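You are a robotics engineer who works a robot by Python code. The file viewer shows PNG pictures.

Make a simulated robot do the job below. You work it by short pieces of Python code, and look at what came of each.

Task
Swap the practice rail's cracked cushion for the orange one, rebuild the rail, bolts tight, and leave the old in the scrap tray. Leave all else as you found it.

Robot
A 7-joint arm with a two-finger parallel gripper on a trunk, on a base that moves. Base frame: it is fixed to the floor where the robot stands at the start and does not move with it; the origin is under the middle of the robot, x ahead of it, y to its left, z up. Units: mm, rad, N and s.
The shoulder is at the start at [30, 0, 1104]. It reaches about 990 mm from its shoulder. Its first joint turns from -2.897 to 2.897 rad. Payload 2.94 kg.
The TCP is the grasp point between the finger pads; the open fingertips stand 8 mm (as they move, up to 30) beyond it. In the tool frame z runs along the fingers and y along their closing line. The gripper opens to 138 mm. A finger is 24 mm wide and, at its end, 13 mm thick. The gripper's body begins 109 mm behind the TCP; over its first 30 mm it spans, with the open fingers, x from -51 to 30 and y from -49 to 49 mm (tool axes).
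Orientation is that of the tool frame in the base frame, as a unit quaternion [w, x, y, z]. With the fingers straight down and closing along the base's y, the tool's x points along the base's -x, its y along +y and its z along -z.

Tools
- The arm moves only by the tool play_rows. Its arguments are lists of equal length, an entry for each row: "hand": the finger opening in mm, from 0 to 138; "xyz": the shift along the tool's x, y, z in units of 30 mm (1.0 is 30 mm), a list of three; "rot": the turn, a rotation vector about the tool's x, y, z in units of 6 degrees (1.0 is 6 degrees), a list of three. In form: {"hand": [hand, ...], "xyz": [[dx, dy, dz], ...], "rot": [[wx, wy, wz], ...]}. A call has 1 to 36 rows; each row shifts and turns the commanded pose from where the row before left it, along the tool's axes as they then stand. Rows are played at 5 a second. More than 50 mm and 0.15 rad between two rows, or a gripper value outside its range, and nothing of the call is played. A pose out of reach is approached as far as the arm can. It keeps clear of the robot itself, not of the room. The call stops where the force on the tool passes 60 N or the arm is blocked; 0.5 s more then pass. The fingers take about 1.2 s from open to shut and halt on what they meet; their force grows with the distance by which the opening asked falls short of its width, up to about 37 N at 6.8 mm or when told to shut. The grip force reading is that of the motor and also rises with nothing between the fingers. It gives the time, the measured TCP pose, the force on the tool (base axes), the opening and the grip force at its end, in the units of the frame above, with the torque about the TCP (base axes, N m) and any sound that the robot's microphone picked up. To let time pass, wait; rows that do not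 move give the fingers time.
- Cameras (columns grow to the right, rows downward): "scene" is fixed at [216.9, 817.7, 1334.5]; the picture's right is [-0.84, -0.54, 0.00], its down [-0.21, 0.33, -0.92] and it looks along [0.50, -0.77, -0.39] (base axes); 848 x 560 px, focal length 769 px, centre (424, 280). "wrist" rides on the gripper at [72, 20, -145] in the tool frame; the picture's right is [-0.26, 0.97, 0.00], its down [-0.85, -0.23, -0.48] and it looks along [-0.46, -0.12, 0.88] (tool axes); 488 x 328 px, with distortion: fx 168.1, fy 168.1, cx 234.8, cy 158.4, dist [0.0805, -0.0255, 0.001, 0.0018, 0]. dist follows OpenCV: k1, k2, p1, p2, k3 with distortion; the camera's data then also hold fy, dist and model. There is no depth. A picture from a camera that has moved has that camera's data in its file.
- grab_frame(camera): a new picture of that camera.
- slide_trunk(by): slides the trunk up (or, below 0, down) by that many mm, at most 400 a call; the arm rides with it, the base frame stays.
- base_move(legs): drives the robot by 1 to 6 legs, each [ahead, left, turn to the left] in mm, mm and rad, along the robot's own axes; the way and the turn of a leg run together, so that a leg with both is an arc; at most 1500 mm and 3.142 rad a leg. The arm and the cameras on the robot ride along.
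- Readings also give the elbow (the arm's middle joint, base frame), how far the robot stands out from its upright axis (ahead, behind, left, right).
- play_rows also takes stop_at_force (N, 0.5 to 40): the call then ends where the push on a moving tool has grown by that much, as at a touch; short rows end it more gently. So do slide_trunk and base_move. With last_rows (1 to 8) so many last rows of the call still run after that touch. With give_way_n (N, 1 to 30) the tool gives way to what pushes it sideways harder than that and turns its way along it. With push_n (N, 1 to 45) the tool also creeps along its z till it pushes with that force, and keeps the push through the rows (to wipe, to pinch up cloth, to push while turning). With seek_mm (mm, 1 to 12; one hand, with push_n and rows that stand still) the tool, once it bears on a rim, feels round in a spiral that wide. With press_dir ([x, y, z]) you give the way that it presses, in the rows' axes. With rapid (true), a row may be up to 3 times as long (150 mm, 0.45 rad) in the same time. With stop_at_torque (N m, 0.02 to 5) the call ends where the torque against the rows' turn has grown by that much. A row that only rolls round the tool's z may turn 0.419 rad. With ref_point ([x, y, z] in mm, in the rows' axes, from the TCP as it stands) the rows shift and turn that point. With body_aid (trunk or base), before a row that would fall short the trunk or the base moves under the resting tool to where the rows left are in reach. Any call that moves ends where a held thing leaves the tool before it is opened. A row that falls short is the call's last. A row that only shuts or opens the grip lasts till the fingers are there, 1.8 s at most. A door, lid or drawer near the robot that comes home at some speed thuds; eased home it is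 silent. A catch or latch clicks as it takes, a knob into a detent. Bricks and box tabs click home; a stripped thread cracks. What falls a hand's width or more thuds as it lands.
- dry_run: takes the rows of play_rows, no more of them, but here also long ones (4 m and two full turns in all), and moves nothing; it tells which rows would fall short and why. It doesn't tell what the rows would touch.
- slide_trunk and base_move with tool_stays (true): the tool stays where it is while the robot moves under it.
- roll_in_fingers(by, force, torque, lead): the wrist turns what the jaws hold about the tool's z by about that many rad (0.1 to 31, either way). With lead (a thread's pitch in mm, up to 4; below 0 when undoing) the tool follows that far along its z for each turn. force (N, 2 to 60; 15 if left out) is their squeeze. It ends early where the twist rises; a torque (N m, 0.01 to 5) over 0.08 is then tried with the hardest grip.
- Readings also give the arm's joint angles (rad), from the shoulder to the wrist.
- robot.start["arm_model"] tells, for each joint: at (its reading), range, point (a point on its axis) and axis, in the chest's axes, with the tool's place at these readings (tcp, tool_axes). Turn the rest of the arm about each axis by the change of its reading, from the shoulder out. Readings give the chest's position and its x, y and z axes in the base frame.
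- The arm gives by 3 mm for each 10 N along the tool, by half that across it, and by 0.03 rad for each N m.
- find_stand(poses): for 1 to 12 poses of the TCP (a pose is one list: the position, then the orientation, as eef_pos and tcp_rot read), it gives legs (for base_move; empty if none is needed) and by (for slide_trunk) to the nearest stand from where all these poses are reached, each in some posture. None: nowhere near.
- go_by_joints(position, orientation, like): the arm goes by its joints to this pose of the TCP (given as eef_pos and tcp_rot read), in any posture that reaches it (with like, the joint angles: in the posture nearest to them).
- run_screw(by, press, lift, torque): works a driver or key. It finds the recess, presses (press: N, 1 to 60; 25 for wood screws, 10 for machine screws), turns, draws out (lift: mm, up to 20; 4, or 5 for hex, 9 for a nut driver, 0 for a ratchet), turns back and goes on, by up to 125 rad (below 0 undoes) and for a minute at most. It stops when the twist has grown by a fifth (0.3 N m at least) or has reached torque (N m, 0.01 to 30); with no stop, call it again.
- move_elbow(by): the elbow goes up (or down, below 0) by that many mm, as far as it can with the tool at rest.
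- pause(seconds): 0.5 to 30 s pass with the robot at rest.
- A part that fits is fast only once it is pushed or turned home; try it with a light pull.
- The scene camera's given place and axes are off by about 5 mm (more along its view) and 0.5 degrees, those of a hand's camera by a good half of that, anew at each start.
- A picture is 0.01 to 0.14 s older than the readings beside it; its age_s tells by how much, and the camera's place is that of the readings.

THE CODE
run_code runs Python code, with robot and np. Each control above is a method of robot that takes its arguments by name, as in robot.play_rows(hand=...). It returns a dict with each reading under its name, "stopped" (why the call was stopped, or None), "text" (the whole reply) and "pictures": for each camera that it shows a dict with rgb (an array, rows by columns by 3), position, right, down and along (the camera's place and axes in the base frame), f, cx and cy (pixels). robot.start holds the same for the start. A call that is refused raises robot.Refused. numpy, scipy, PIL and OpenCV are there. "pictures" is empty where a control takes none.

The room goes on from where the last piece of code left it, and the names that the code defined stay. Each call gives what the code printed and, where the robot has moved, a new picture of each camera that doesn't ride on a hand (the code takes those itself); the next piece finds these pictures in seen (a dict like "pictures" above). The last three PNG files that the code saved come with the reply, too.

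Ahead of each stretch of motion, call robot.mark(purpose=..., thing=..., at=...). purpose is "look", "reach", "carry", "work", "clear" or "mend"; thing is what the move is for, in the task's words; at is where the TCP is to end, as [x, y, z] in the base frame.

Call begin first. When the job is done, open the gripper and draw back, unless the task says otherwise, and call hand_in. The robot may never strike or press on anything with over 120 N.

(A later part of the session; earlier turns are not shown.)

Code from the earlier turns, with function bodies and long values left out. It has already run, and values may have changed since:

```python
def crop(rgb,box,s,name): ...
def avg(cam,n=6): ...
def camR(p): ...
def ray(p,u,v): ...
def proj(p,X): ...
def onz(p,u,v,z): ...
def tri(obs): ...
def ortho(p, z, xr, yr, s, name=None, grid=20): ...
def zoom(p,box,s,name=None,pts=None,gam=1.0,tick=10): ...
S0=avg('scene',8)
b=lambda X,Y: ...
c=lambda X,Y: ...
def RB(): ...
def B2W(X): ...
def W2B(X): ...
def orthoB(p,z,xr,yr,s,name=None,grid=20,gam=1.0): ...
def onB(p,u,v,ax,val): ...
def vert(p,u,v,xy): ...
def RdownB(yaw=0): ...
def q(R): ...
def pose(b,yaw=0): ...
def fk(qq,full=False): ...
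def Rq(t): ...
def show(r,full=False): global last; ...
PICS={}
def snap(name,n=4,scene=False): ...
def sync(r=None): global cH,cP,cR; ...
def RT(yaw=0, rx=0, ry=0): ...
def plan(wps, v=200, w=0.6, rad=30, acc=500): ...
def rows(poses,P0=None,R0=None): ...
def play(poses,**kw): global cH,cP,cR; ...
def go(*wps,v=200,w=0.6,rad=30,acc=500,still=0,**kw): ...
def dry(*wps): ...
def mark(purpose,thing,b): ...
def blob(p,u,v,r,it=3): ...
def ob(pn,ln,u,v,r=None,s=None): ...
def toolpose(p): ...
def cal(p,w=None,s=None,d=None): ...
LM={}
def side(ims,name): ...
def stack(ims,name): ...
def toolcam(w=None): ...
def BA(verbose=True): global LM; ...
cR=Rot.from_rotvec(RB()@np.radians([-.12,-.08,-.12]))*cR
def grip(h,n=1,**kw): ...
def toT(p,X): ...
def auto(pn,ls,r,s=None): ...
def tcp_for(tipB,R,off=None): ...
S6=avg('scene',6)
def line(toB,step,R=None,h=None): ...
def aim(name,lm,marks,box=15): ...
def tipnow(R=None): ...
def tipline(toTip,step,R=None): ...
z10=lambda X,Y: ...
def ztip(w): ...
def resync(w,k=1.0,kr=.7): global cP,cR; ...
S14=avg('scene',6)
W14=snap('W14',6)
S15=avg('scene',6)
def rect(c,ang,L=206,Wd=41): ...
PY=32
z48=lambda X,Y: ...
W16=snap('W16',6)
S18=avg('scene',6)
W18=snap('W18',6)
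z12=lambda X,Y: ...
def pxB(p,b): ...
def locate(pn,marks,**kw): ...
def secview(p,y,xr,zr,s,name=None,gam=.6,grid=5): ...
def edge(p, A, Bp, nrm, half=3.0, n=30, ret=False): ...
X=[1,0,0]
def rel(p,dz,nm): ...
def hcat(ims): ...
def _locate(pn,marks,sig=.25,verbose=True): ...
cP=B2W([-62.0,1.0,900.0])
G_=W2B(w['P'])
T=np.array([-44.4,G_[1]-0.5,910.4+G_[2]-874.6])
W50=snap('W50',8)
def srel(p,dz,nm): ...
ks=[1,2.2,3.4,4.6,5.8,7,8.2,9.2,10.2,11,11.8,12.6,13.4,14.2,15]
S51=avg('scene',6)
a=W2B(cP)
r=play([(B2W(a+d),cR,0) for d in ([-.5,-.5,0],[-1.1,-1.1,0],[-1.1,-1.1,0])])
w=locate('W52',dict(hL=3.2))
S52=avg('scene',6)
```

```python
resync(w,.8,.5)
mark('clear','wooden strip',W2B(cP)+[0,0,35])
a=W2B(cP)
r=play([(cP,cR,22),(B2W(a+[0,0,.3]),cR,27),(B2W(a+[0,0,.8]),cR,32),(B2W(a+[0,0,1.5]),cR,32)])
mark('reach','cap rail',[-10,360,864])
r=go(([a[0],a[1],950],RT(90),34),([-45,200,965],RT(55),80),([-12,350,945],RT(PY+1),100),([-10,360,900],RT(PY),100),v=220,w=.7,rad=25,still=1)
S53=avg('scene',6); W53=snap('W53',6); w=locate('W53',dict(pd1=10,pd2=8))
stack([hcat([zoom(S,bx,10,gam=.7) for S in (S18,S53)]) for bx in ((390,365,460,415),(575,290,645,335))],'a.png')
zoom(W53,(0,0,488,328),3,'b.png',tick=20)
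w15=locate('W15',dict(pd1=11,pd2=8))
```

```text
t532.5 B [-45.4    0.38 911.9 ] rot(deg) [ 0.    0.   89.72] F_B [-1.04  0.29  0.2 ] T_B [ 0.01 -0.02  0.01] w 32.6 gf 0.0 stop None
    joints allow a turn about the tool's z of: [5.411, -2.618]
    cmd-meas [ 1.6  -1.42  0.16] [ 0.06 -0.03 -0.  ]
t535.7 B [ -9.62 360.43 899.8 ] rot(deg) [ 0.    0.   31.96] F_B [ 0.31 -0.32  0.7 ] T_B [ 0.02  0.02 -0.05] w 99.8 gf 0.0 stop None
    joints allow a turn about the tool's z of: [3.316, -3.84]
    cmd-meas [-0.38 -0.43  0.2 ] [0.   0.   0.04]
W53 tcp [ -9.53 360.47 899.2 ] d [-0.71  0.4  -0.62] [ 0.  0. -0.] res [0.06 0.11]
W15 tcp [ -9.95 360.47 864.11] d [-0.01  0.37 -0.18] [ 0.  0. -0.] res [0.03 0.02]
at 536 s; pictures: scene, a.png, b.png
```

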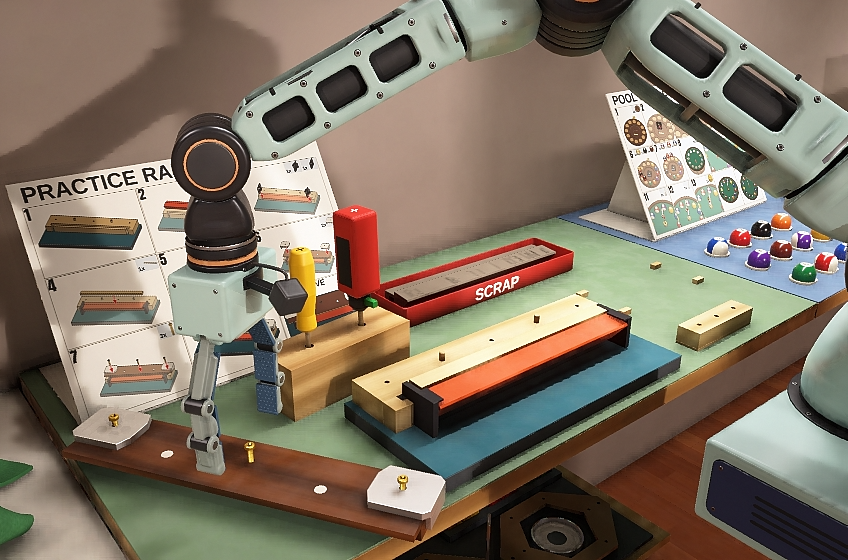

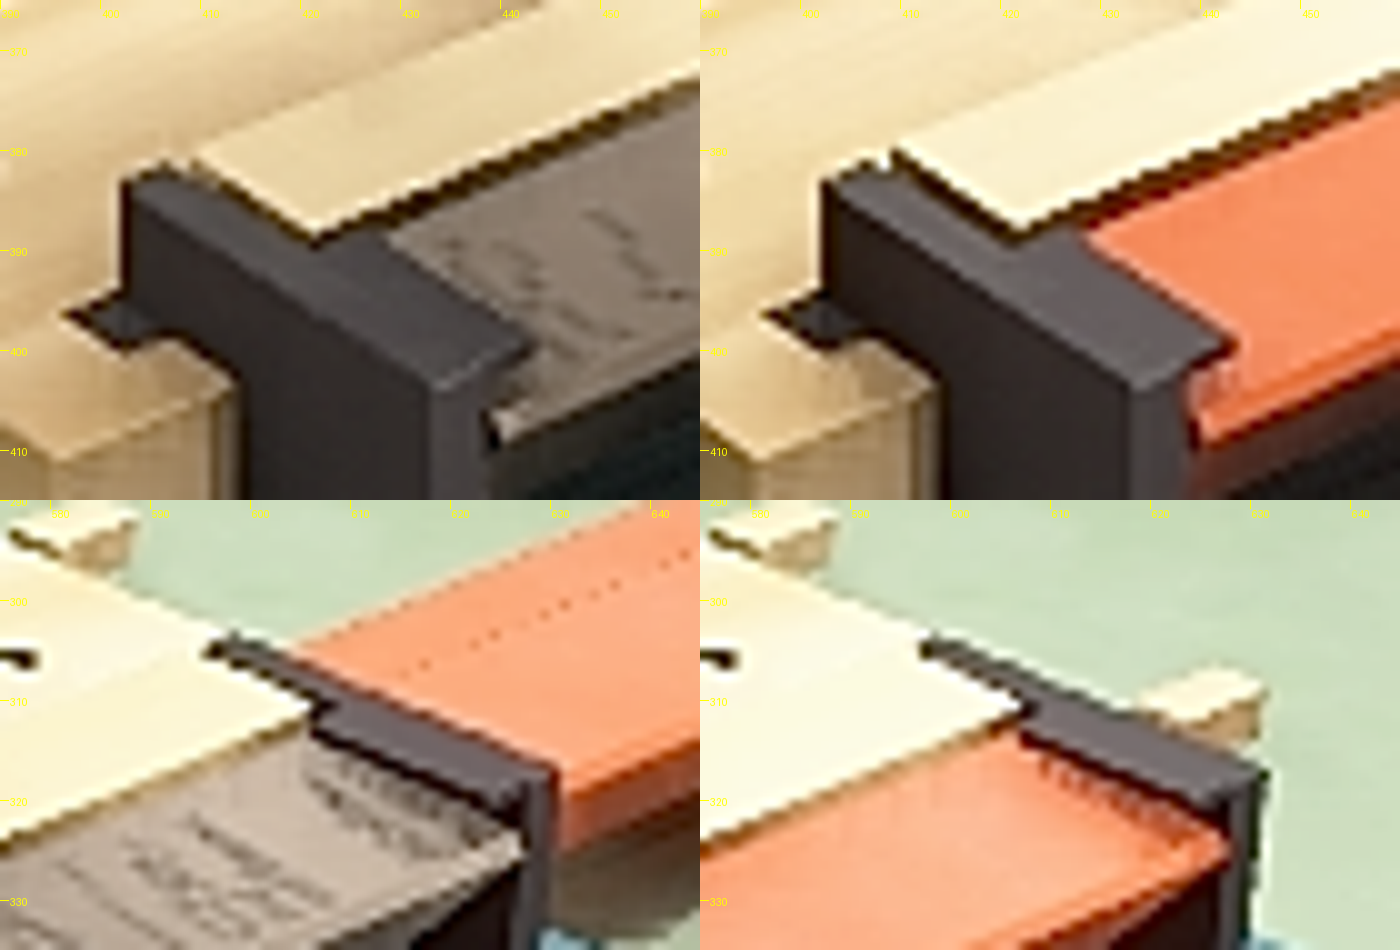

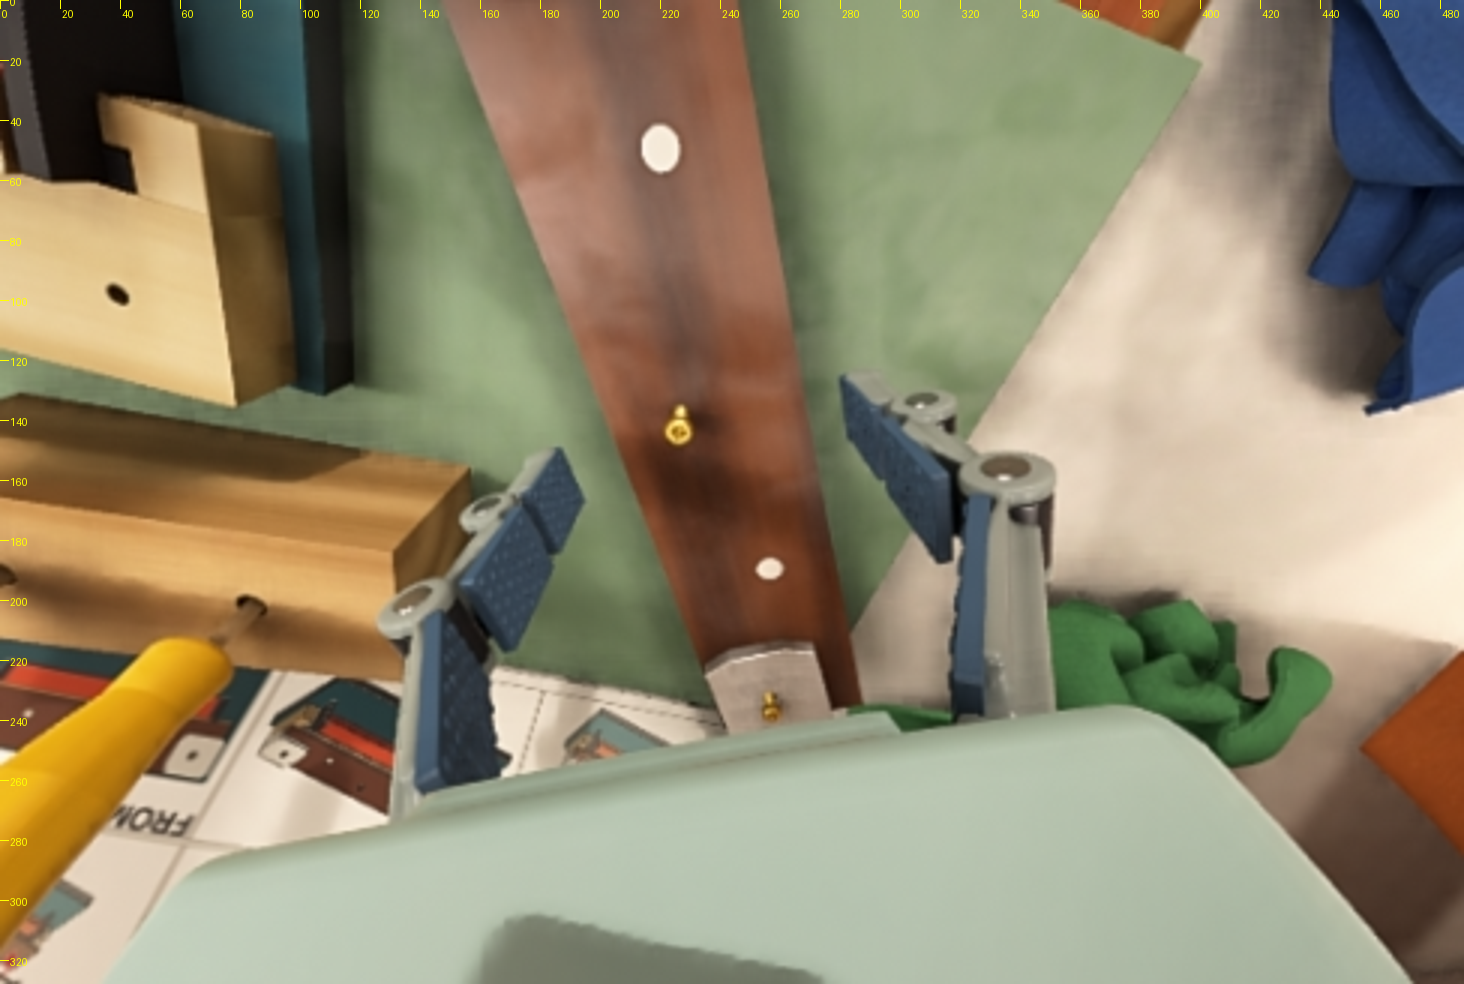

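```python
resync(w,1,.7)
r=go(([-9.95,360.5,863.4],RT(PY+.05),94),v=70,still=1,stop_at_force=5)
r=grip(0,2)
W54=snap('W54',6); w=locate('W54',dict(pd1=12,pd2=8)); resync(w,.8,.5)
def dots(p,z=21.5):
    tc=toolcam(); out=[]
    for t0,rr in (([90,9.4,z],13),([-90,9.4,z],8)):
        u,v=proj(tc,t0)[0]; uv=blob(p,u,v,rr); out.append(uv)
    return np.array(out)
print('dots px W14',dots(W14).ravel(),'W54',dots(W54).ravel())
if r['width']>78:
    a=W2B(cP); mark('carry','cap rail onto its dowels',[-11,0,914])
    r=play(line(a+[0,0,8],1.6))
    r=go(([a[0],a[1],935],RT(PY)),([-14,340,968],RT(PY+2)),([-22,70,972],RT(88)),([-11,0,968],RT(89.85)),([-11,0,940],),v=130,w=.45,rad=25,acc=300,still=2)
W55=snap('W55',8); S55=avg('scene',8); print('W55',dots(W55).ravel(),W2B(cal(W55)['P']))
zoom(S55,(335,245,645,450),4.8,'a.png',gam=.8,tick=20); zoom(W55,(0,0,488,328),3,'b.png',tick=20)
```

```text
t537.5 B [ -9.39 361.03 864.3 ] rot(deg) [ 0.    0.   31.96] F_B [ 1.29 -0.42 -0.1 ] T_B [-0.03  0.02 -0.02] w 94.2 gf 0.0 stop None
    joints allow a turn about the tool's z of: [3.316, -3.84]
    cmd-meas [-0.56 -0.53 -0.9 ] [0.   0.   0.09]
t538.5 B [ -9.24 360.56 864.4 ] rot(deg) [-0.11 -0.02 31.96] F_B [ 0.94 -0.96  0.4 ] T_B [ 0.08  0.09 -0.04] w 82.8 gf 36.8 stop None
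    mean force: [0.18, -0.33, 0.21]
    joints allow a turn about the tool's z of: [3.316, -3.84]
    cmd-meas [-0.71 -0.06 -1.  ] [0.1  0.05 0.09]
W54 tcp [-10.01 360.37 864.17] d [-0.62  0.34  0.2 ] [ 0. -0. -0.] res [0.05 0.03]
dots px W14 [216.74  45.98 259.7  206.89] W54 [216.92  46.31 259.59 206.93]
t540.0 B [ -9.3  360.11 871.1 ] rot(deg) [-0.02  0.11 31.96] F_B [-0.76  0.07 -7.4 ] T_B [0.07 0.04 0.01] w 82.8 gf 36.7 stop None
    joints allow a turn about the tool's z of: [3.316, -3.84]
    cmd-meas [-0.69  0.28  0.92] [-0.04 -0.11  0.04]
t545.0 B [-11.22  -0.32 939.4 ] rot(deg) [ 0.27 -0.09 89.81] F_B [-0.67 -0.85 -6.3 ] T_B [-0.03  0.02 -0.02] w 82.8 gf 36.3 stop None
    mean force: [0.27, -0.05, -6.96]
    joints allow a turn about the tool's z of: [5.411, -2.443]
    cmd-meas [0.22 0.32 0.6 ] [-0.23 -0.12  0.04]
W55 [216.88  46.22 259.69 206.9 ] [-10.52  -0.96 939.2 ]
at 545 s; pictures: scene, a.png, b.png
```

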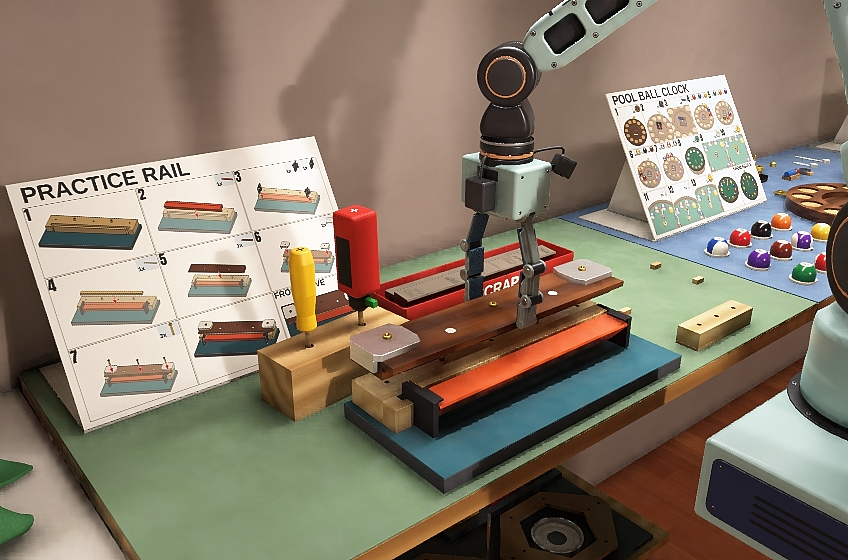

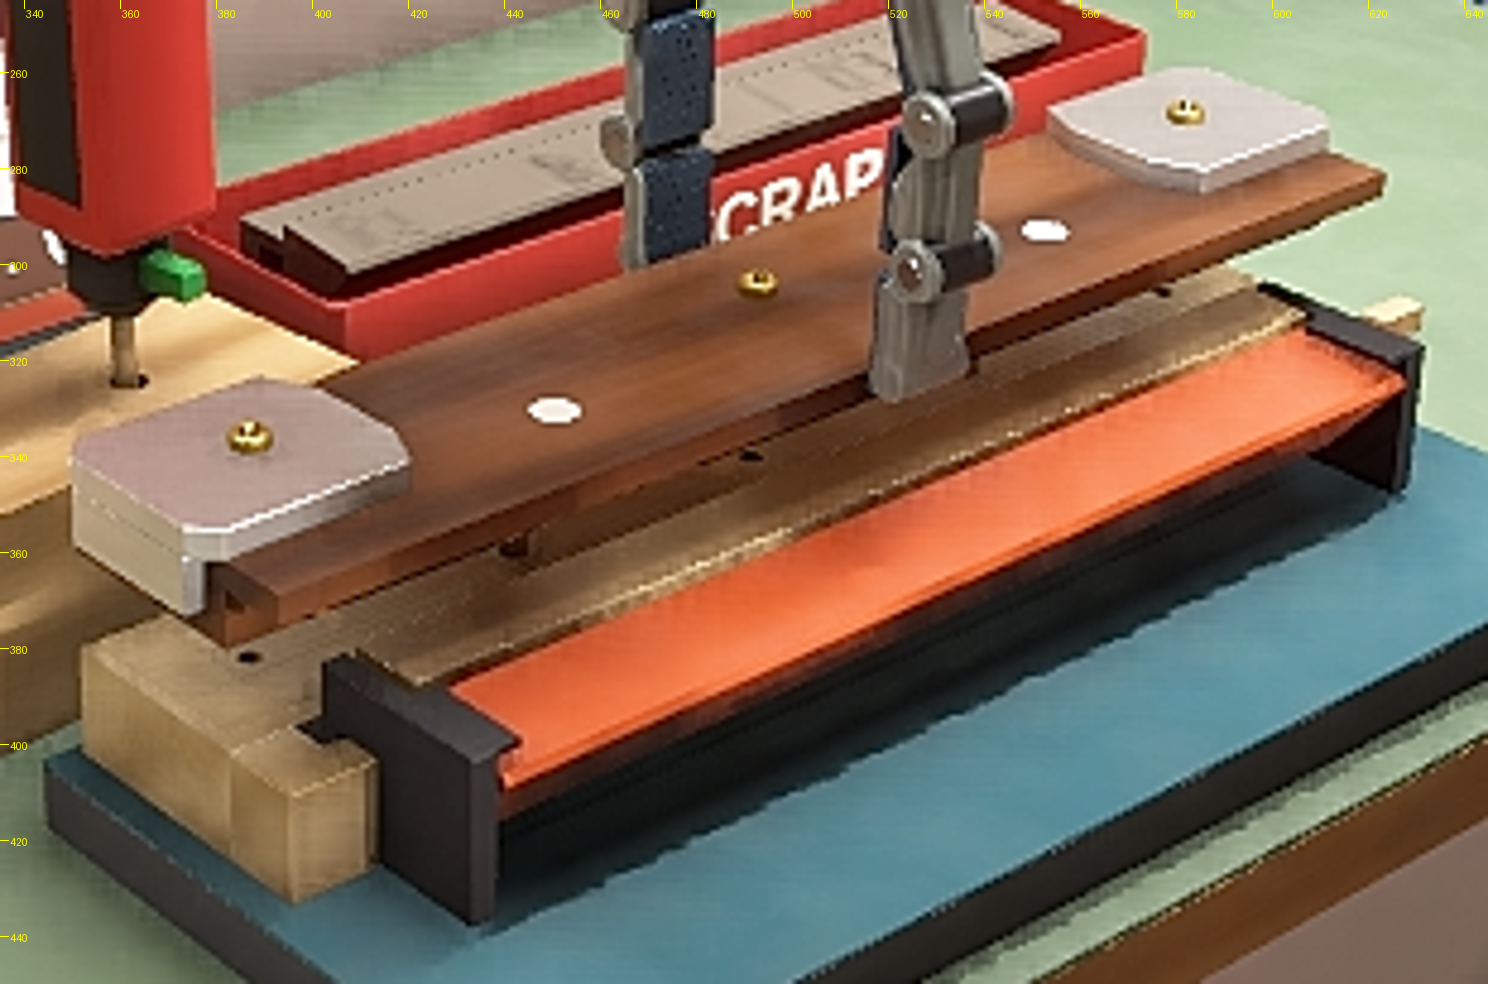

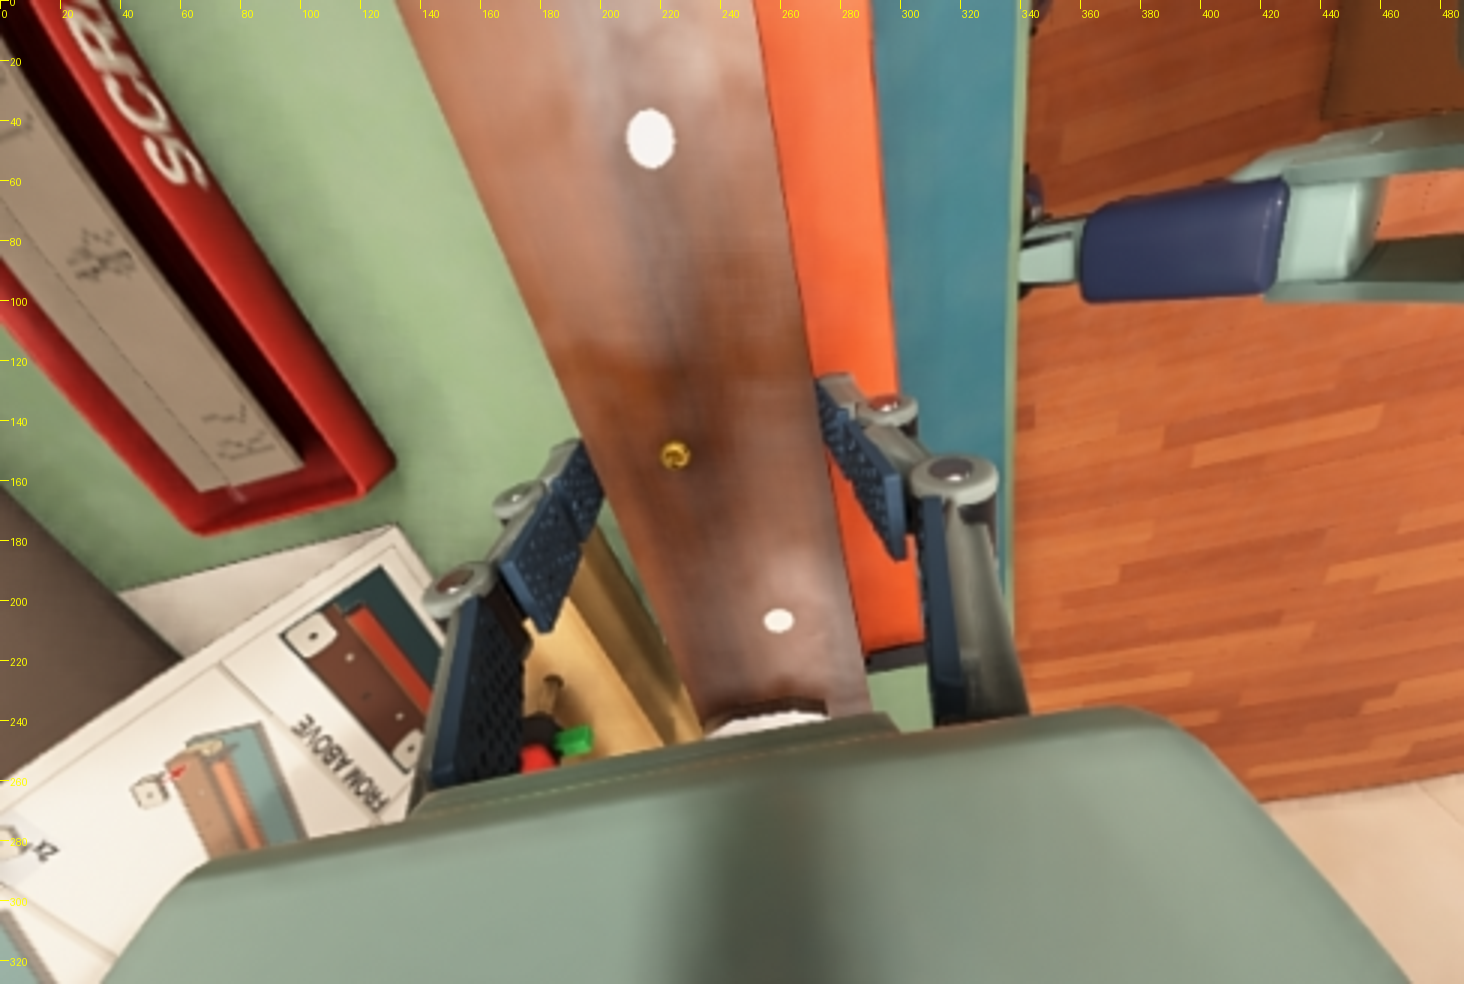

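```python
print(list(PICS.keys()))
print({k:np.round(W2B(v),1) for k,v in LM.items()})
```

```text
['W1', 'W2', 'W3', 'W0', 'S', 'W4', 'W5', 'S5', 'W6', 'W7', 'W8', 'W9', 'W10', 'W11', 'W12', 'W13', 'W14', 'W15', 'W16', 'S16', 'W17', 'W18', 'W19', 'W20', 'W21', 'W22', 'W23', 'W24', 'W25', 'W26', 'W27', 'W28', 'W29', 'W30', 'W31', 'W32', 'W33', 'W34', 'W35', 'W36', 'W37', 'W38', 'W39', 'W40', 'W41', 'W42', 'W43', 'W44', 'W45', 'W46', 'W47', 'W48', 'W49', 'W50', 'W51', 'W52', 'W53', 'W54', 'W55']
{'bL': array([  0.2, 170.1, 901.2]), 'bM': array([ -0.1,   0.8, 893.7]), 'bR': array([   0.1, -169.7,  900.8]), 'dL': array([-20.3,  90.1, 892.6]), 'dR': array([-20.2, -89.9, 892.7]), 'ec': array([ 110.6,  130.1, 1044.2]), 'h1': array([-121.5, -294.8,  846.1]), 'h2': array([-121.4, -339.6,  846.3]), 'h3': array([-121.5, -384.7,  846.2]), 'hL': array([ -0.1, 169.9, 867.9]), 'hM': array([ -0.4,   0.3, 868.3]), 'hR': array([  -0., -170.,  868.]), 'hole': array([109.8, 128.6, 888. ]), 'pFL': array([-150.6,  209.9,  837.6]), 'pFR': array([-151.4, -208.8,  837.8]), 'sBR': array([148.9,  79.3, 888.1]), 'sFL': array([ 61.6, 262.2, 888.8]), 'sFR': array([ 79.6,  73.3, 887.7]), 'uBL': array([ 29.1, 199.7, 868. ]), 'yc': array([  98.5,  215.9, 1015. ]), 'pd1': array([-91.4, 320.7, 842.8]), 'pd2': array([ 61.2, 415.8, 842.8])}
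at 545 s; pictures: none, as the robot has not moved
```

```python
S56=avg('scene',8); s=cal(S56); s14=cal(S14); s15=cal(S15)
for nm,p,z in (('S14',s14,892.6),('S15',s15,None),('now',s,None)):
    print(nm)
# dots in the scene
def sdots(p,z):
    o=[]
    for y in (90,-90):
        u,v=proj(p,B2W([-20.3,y,z]))[0]; uv=blob(p,u,v,4.5); o.append((u,v,uv, np.round(onB(p,*uv,2,z),2)))
    return o
for a in sdots(s14,892.6): print(a)
for a in sdots(s,892.6+25): print(a)
W=snap('W56',6); w=cal(W); w14=cal(PICS['W14'])
print(W2B(w['P']),W2B(w14['P']))
u,v=proj(s,B2W([0,0,890]))[0]; print(u,v)
side([zoom(s,(int(u)-150,int(v)-110,int(u)+150,int(v)+90),3.5)],'a.png')
side([zoom(w,(0,0,488,328),1.7),zoom(w14,(0,0,488,328),1.7)],'b.png')
```

```text
S14
S15
now
(np.float64(449.85278245432426), np.float64(349.7053576380182), (np.float64(449.75), np.float64(349.99)), array([-20.77,  90.57, 892.6 ]))
(np.float64(551.0370672770878), np.float64(309.9508153346947), (np.float64(551.17), np.float64(310.12)), array([-20.78, -89.74, 892.6 ]))
(np.float64(450.184932583754), np.float64(331.18605572313925), (np.float64(450.51), np.float64(330.5)), array([-19.17,  88.5 , 917.6 ]))
(np.float64(552.2975386055854), np.float64(292.94847205872), (np.float64(552.59), np.float64(293.05)), array([-20.77, -90.05, 917.6 ]))
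[-10.52  -0.96 939.2 ] [-11.03   0.39 914.72]
492.0220648747445 325.0989957136162
at 545 s; pictures: a.png, b.png
```

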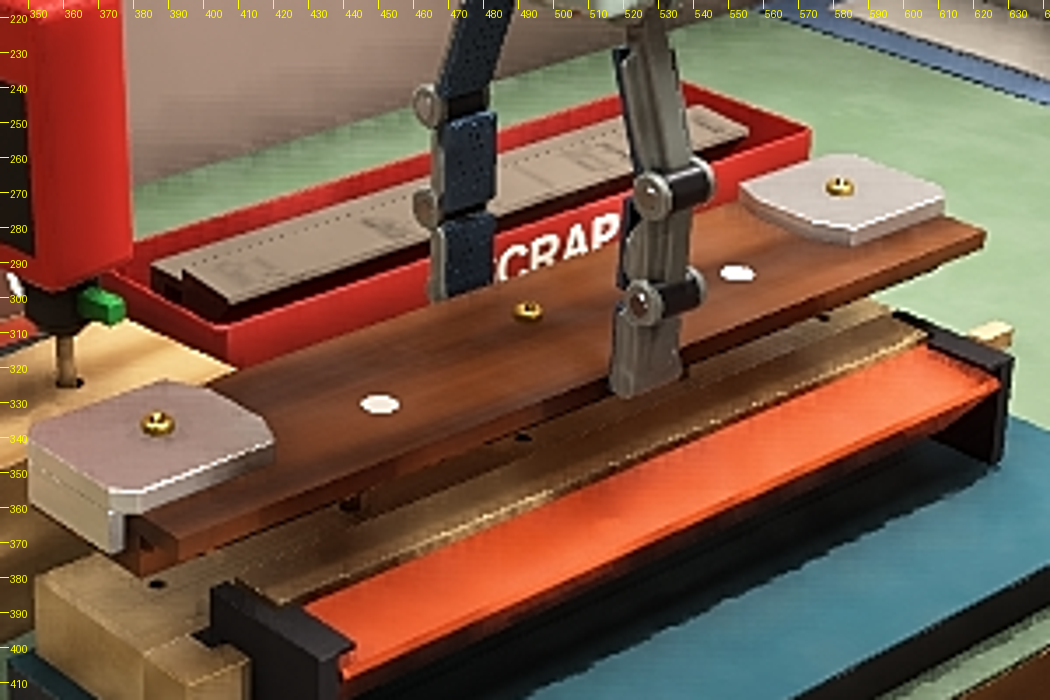

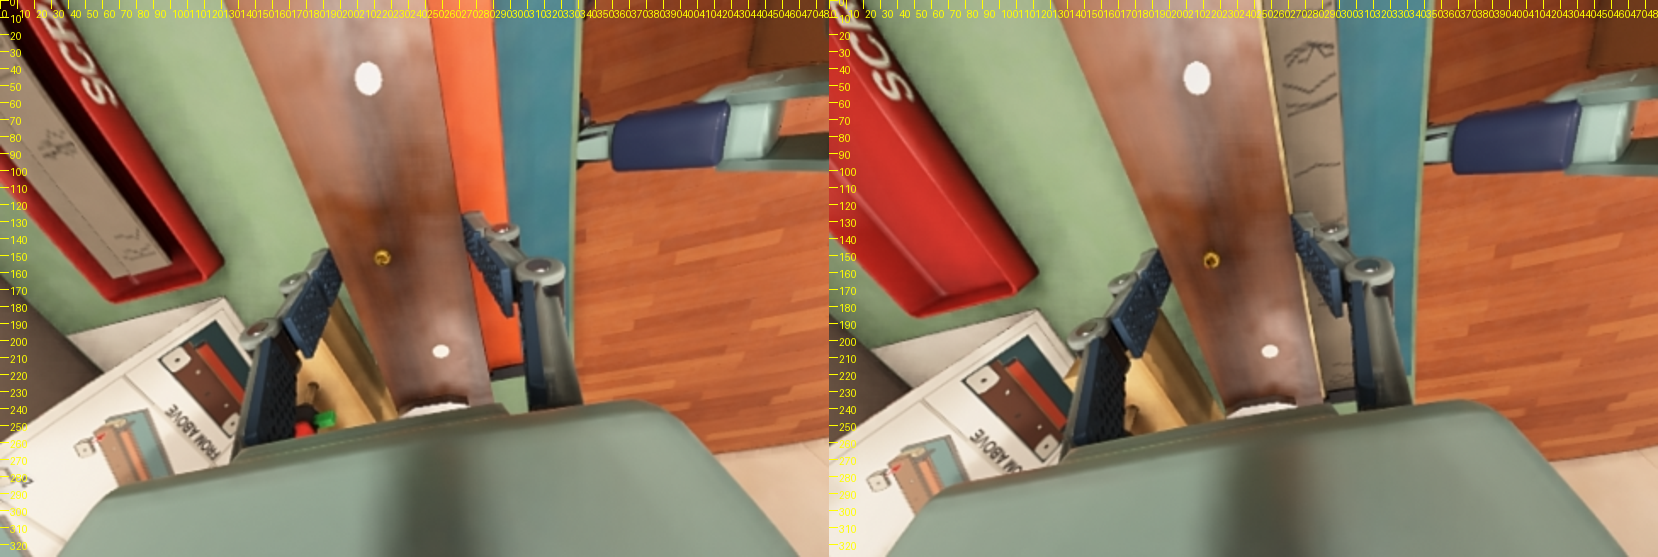

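```python
for nm,p in (('W14',w14),('now',w)):
    print(nm,'board front',edge(p,[-151,-120,837.7],[-151,60,837.7],[1,0,0],half=3),
      'bench edge',edge(p,[-167,-120,818.8],[-167,60,818.8],[1,0,0],half=4))
a=orthoB(w14,850,(20,220),(-330,60),2.5,grid=20); b=orthoB(w,850,(20,220),(-330,60),2.5,grid=20)
stack([a,b],'a.png')
```

```text
W14 board front [-151.92 -151.69    0.15] bench edge [-166.11 -165.58    0.11]
now board front [-152.29 -151.97    0.13] bench edge [-166.37 -166.59    0.12]
at 545 s; pictures: a.png
```

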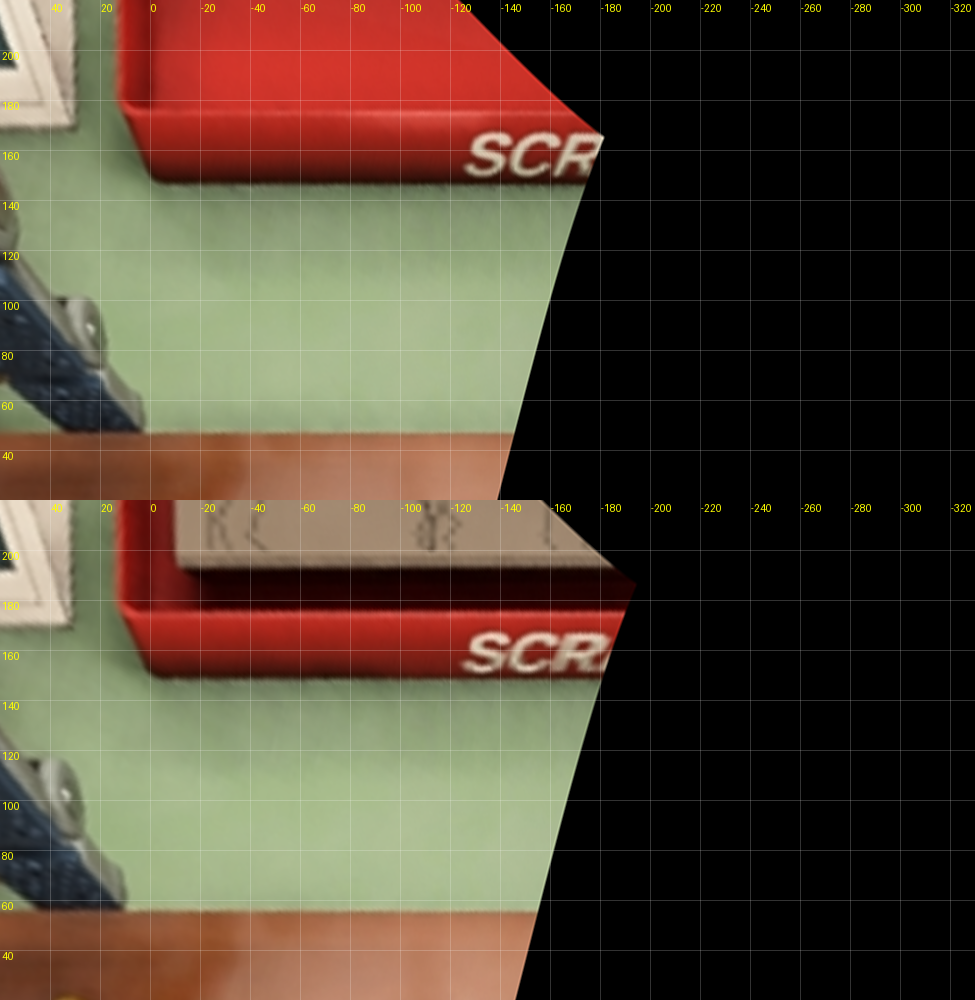

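```python
print(W2B(cP), np.degrees((RdownB(0).inv()*cR).as_rotvec()))
cP=B2W([-10.4,-0.8,939.4])
mark('carry','cap rail',[-11.05,0.2,914])
ps=line([-11.05,0.2,931],3)
c0=cP.copy(); 
ps+= [(B2W([-11.05,0.2,z]),cR,0) for z in np.arange(929,912.9,-2.0)]
r=play(ps,stop_at_force=12)
S57=avg('scene',6); s=cal(S57)
for a in sdots(s,892.6): print(a)
W=snap('W57',6)
u,v=492,335
side([zoom(s,(int(u)-150,int(v)-100,int(u)+150,int(v)+100),3.5)],'a.png')
```

```text
[-11.  -0. 940.] [  0.     0.   -89.85]
t547.7 B [-11.11   0.98 914.4 ] rot(deg) [ 0.04 -0.25 89.88] F_B [ 0.84 -1.3  -1.8 ] T_B [-0.09  0.13  0.13] w 82.8 gf 36.7 stop None
    joints allow a turn about the tool's z of: [5.411, -2.443]
    cmd-meas [ 0.06 -0.78 -1.4 ] [-0.19  0.14 -0.03]
(np.float64(449.85278245432426), np.float64(349.7053576380182), (np.float64(449.66), np.float64(350.24)), array([-21.18,  91.07, 892.6 ]))
(np.float64(551.0370672770878), np.float64(309.9508153346947), (np.float64(551.15), np.float64(310.25)), array([-21.04, -89.41, 892.6 ]))
at 548 s; pictures: scene, a.png
```

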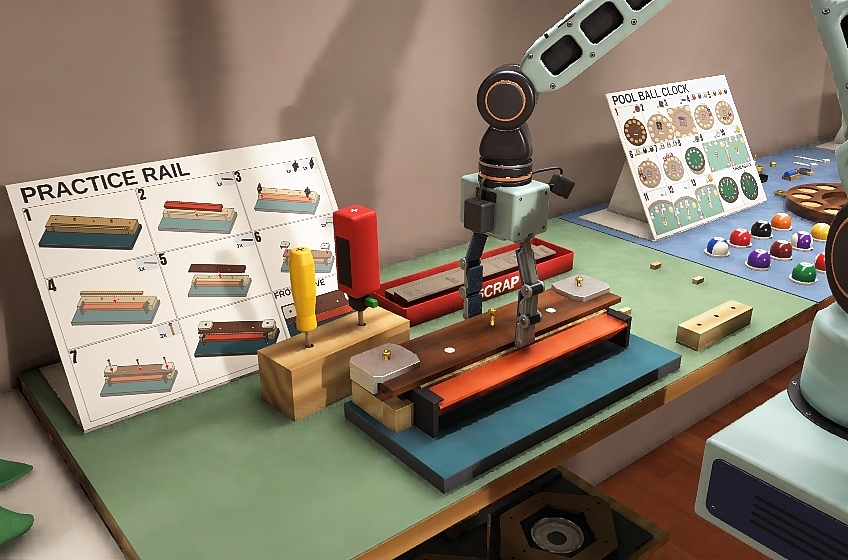

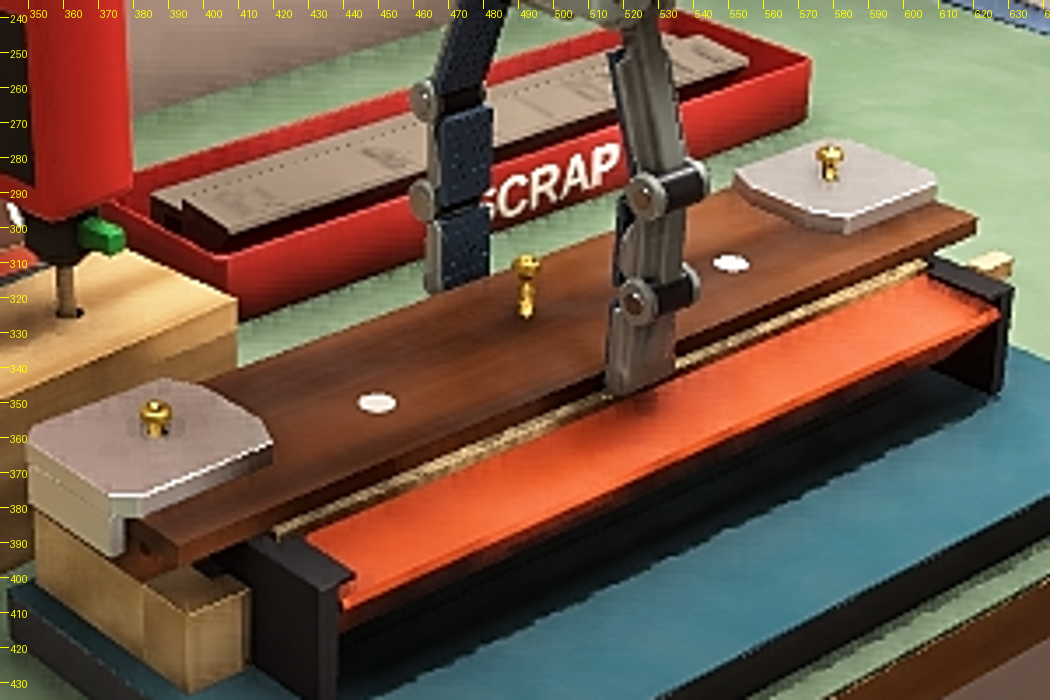

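```python
rowsI=[]
for p in (cal(S0),s14,s):
    ims=[]
    for y in (170,0,-170):
        u,v=proj(p,B2W([0,y,903]))[0]; u=int(u);v=int(v)
        ims.append(zoom(p,(u-14,v-14,u+14,v+14),12,tick=4,pts=B2W(np.array([[0,y,z] for z in (892.5,899,903.5,908.5)]))))
    rowsI.append(hcat(ims))
stack(rowsI,'a.png')
w=cal(PICS['W57'])
side([zoom(w,(195,125,255,185),12,tick=5),zoom(w14,(195,125,255,185),12,tick=5)],'b.png')
print(dots(PICS['W57']),dots(PICS['W14']))
```

```text
[[216.87  46.21]
 [259.71 206.76]] [[216.74  45.98]
 [259.7  206.89]]
at 548 s; pictures: a.png, b.png
```

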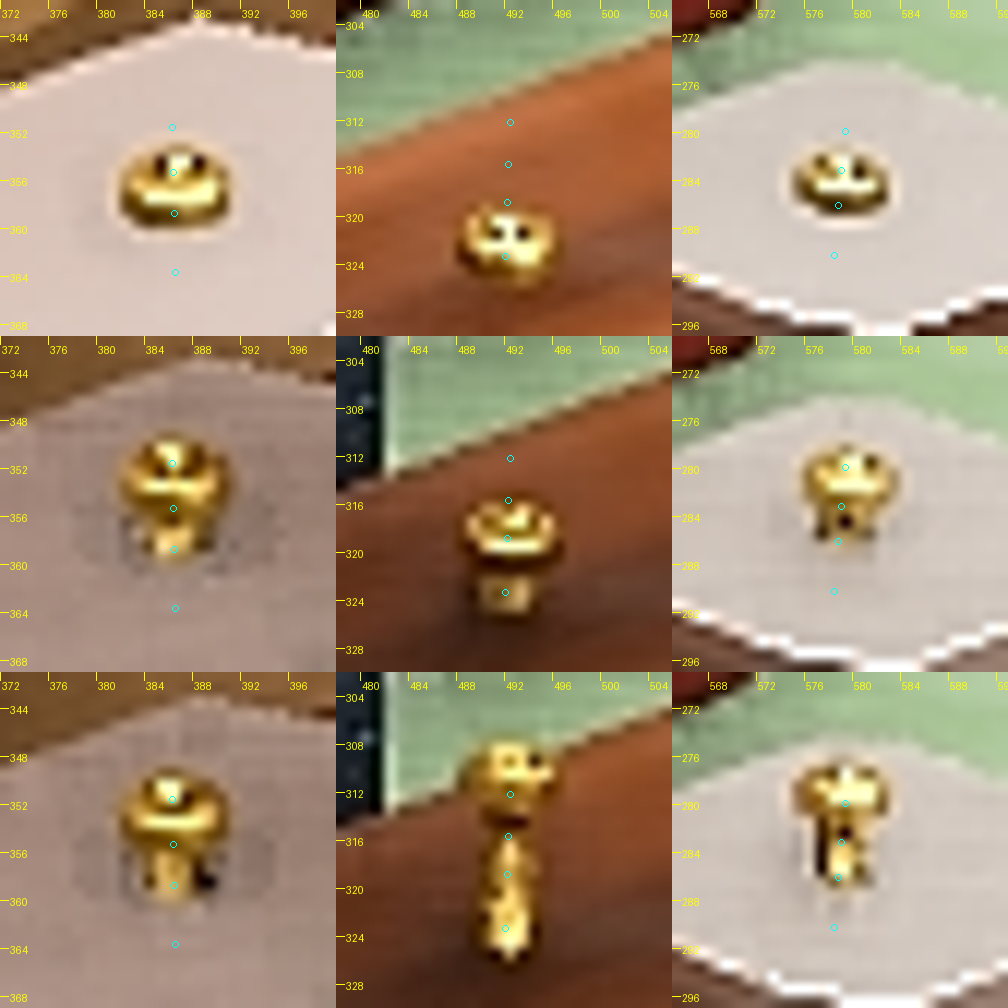

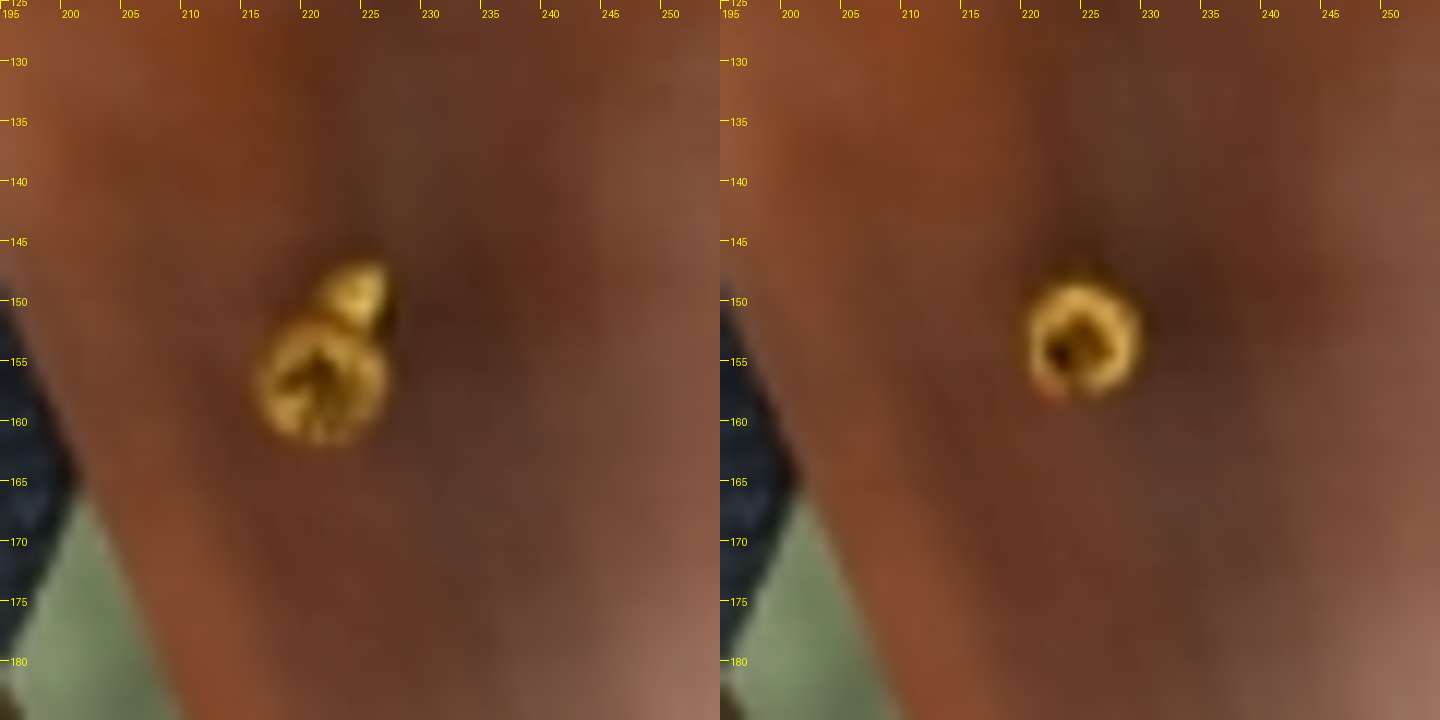

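```python
w=locate('W57',dict(dL=8,dR=13)); w14=locate('W14',dict(dL=8,dR=13))
print('head now', tri([(w,221.7,156.7),(s,492.2,309.6)]) if False else '')
def tri2(a,b):
    (o1,r1),(o2,r2)=a,b
    t=np.linalg.lstsq(np.c_[r1,-r2],o2-o1,rcond=None)[0]; p1=o1+t[0]*r1;p2=o2+t[1]*r2
    return W2B(p1),W2B(p2)
print(tri2(ray(w,221.7,156.7),ray(s,492.2,310.6)))
print(tri2(ray(w14,225.3,153.4),ray(s14,492.5,318.6)))
print('shank base',onB(w,224.6,149.8,2,892.5), proj(w,B2W([0,0,892.5])))
S6c=cal(S6)
for nm,p in (('S0',cal(S0)),('S6',S6c),('S14',s14),('now',s)):
    print(nm,[a[3] for a in sdots(p,892.6)])
rowsI=[]
for p in (s14,s):
    ims=[]
    for y in (170,0,-170):
        u,v=proj(p,B2W([0,y,903]))[0]; u=int(u);v=int(v)
        ims.append(zoom(p,(u-9,v-12,u+9,v+12),22,tick=2,pts=B2W(np.array([[0,y,z] for z in (892.5,899,903.5,908.5)]))))
    rowsI.append(hcat(ims))
stack(rowsI,'a.png')
zoom(w,(212,142,234,166),36,'b.png',tick=2,pts=B2W(np.array([[0,0,z] for z in (892.5,900,909)])))
```

```text
W57 tcp [-10.79   0.11 914.11] d [ 0.41 -0.36  0.38] [ 0. -0. -0.] res [0.09 0.04]
W14 tcp [-10.83   0.26 914.12] d [ 0.21 -0.13 -0.59] [-0.    0.    0.01] res [0.13 0.08]
head now 
(array([  2.04,  -1.31, 909.6 ]), array([  2.07,  -1.3 , 909.62]))
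(array([ -0.59,   0.7 , 899.99]), array([ -0.89,   0.51, 899.84]))
shank base [  0.32  -0.33 892.5 ] [[224.97 150.  ]]
S0 [array([-20.41,  90.5 , 892.6 ]), array([-20.68, -89.82, 892.6 ])]
S6 [array([-20.39,  90.48, 892.6 ]), array([-20.68, -89.82, 892.6 ])]
S14 [array([-20.77,  90.57, 892.6 ]), array([-20.78, -89.74, 892.6 ])]
now [array([-21.18,  91.07, 892.6 ]), array([-21.04, -89.41, 892.6 ])]
at 548 s; pictures: a.png, b.png
```

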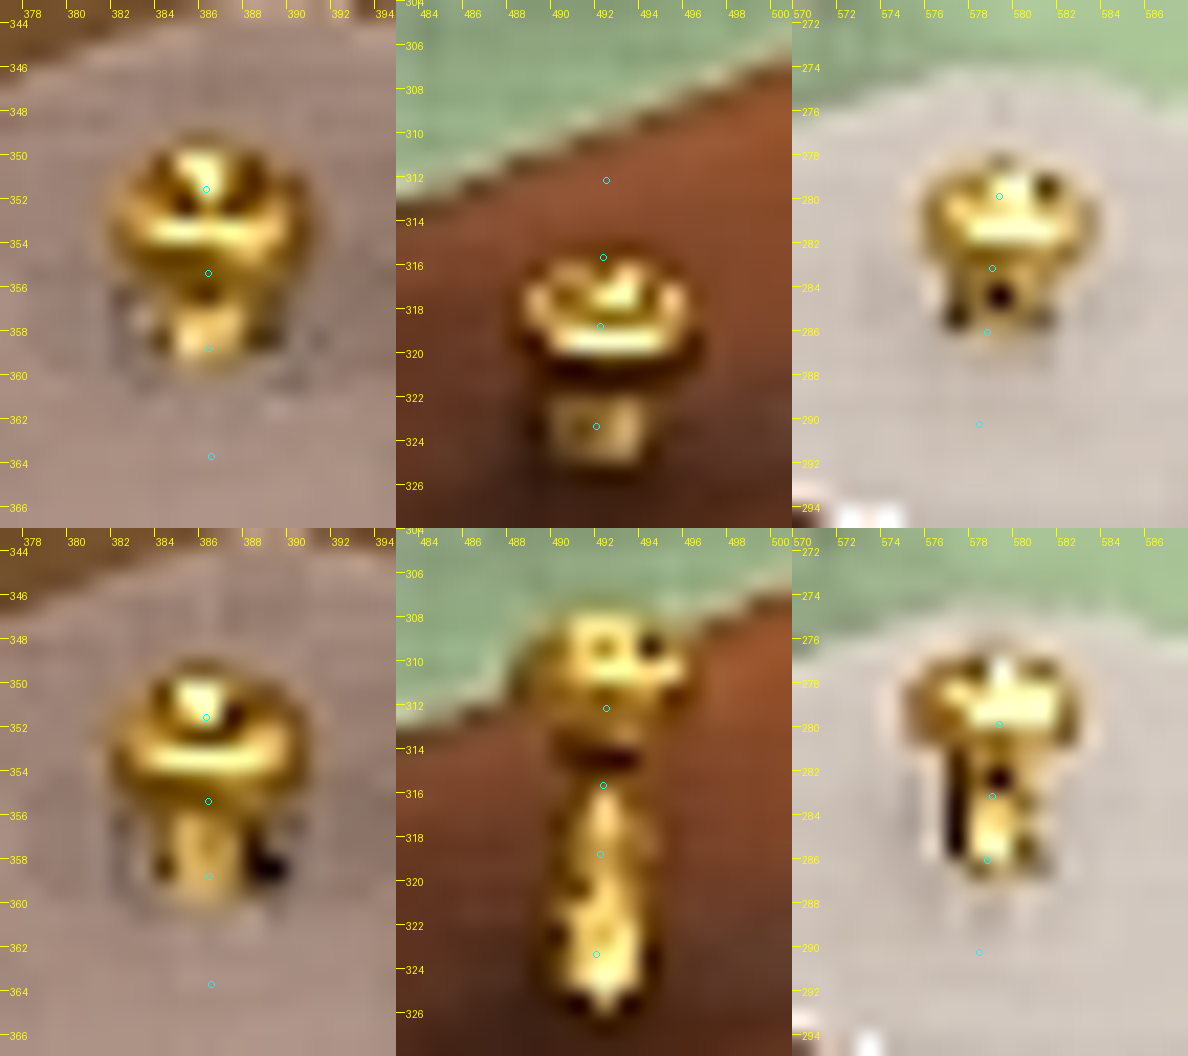

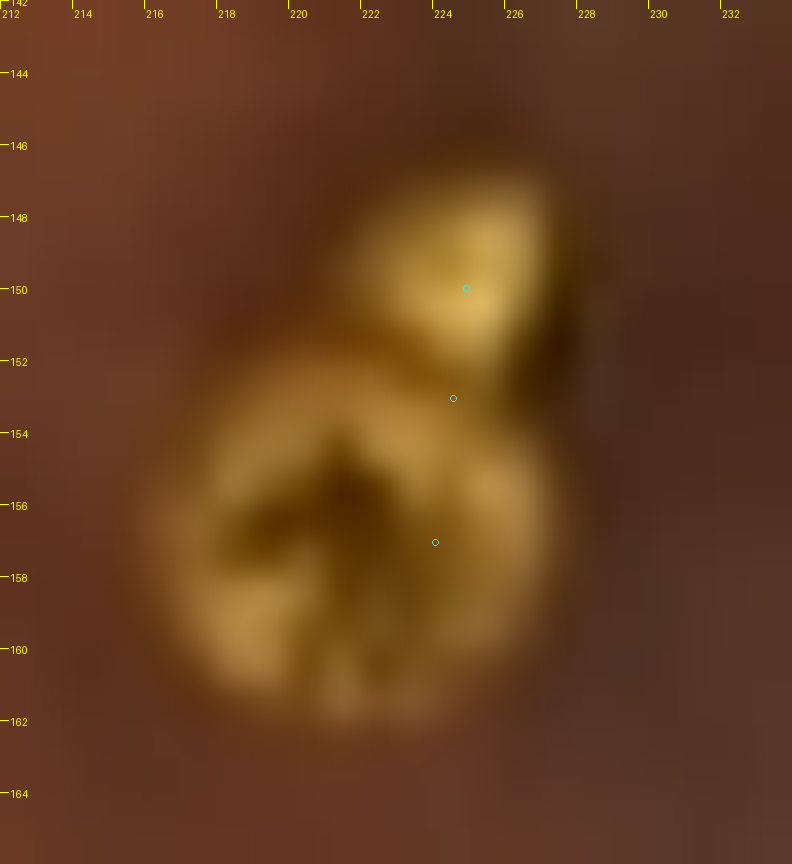

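```python
mark('carry','cap rail',[-10.2,-0.5,914])
p0=W2B(cP); print(p0)
ps=[(B2W(p0+np.array(d)),cR,0) for d in ([0.5,-0.35,0.3],[1.0,-0.7,0.5],[1.5,-1.1,0.5],[1.5,-1.1,0.5])]
r=play(ps,stop_at_force=15)
S58=avg('scene',6); s=cal(S58)
print([a[3] for a in sdots(s,892.6)])
def bolts(ps_,name='a.png'):
    rowsI=[]
    for p in ps_:
        ims=[]
        for y in (170,0,-170):
            u,v=proj(p,B2W([0,y,903]))[0]; u=int(u);v=int(v)
            ims.append(zoom(p,(u-10,v-12,u+10,v+12),16,tick=4,pts=B2W(np.array([[0,y,z] for z in (892.5,899,903.5,908.5)]))))
        rowsI.append(hcat(ims))
    stack(rowsI,name)
bolts([s14,s])
```

```text
[-11.05   0.2  913.  ]
t548.7 B [-10.64   0.81 914.4 ] rot(deg) [ 0.17 -0.23 89.81] F_B [-0.88  1.08 -2.2 ] T_B [-0.14 -0.01 -0.07] w 82.8 gf 36.5 stop None
    joints allow a turn about the tool's z of: [5.411, -2.443]
    cmd-meas [ 1.09 -1.71 -0.9 ] [-0.25  0.04  0.04]
[array([-20.15,  90.37, 892.6 ]), array([-20.65, -89.64, 892.6 ])]
at 549 s; pictures: scene, a.png
```

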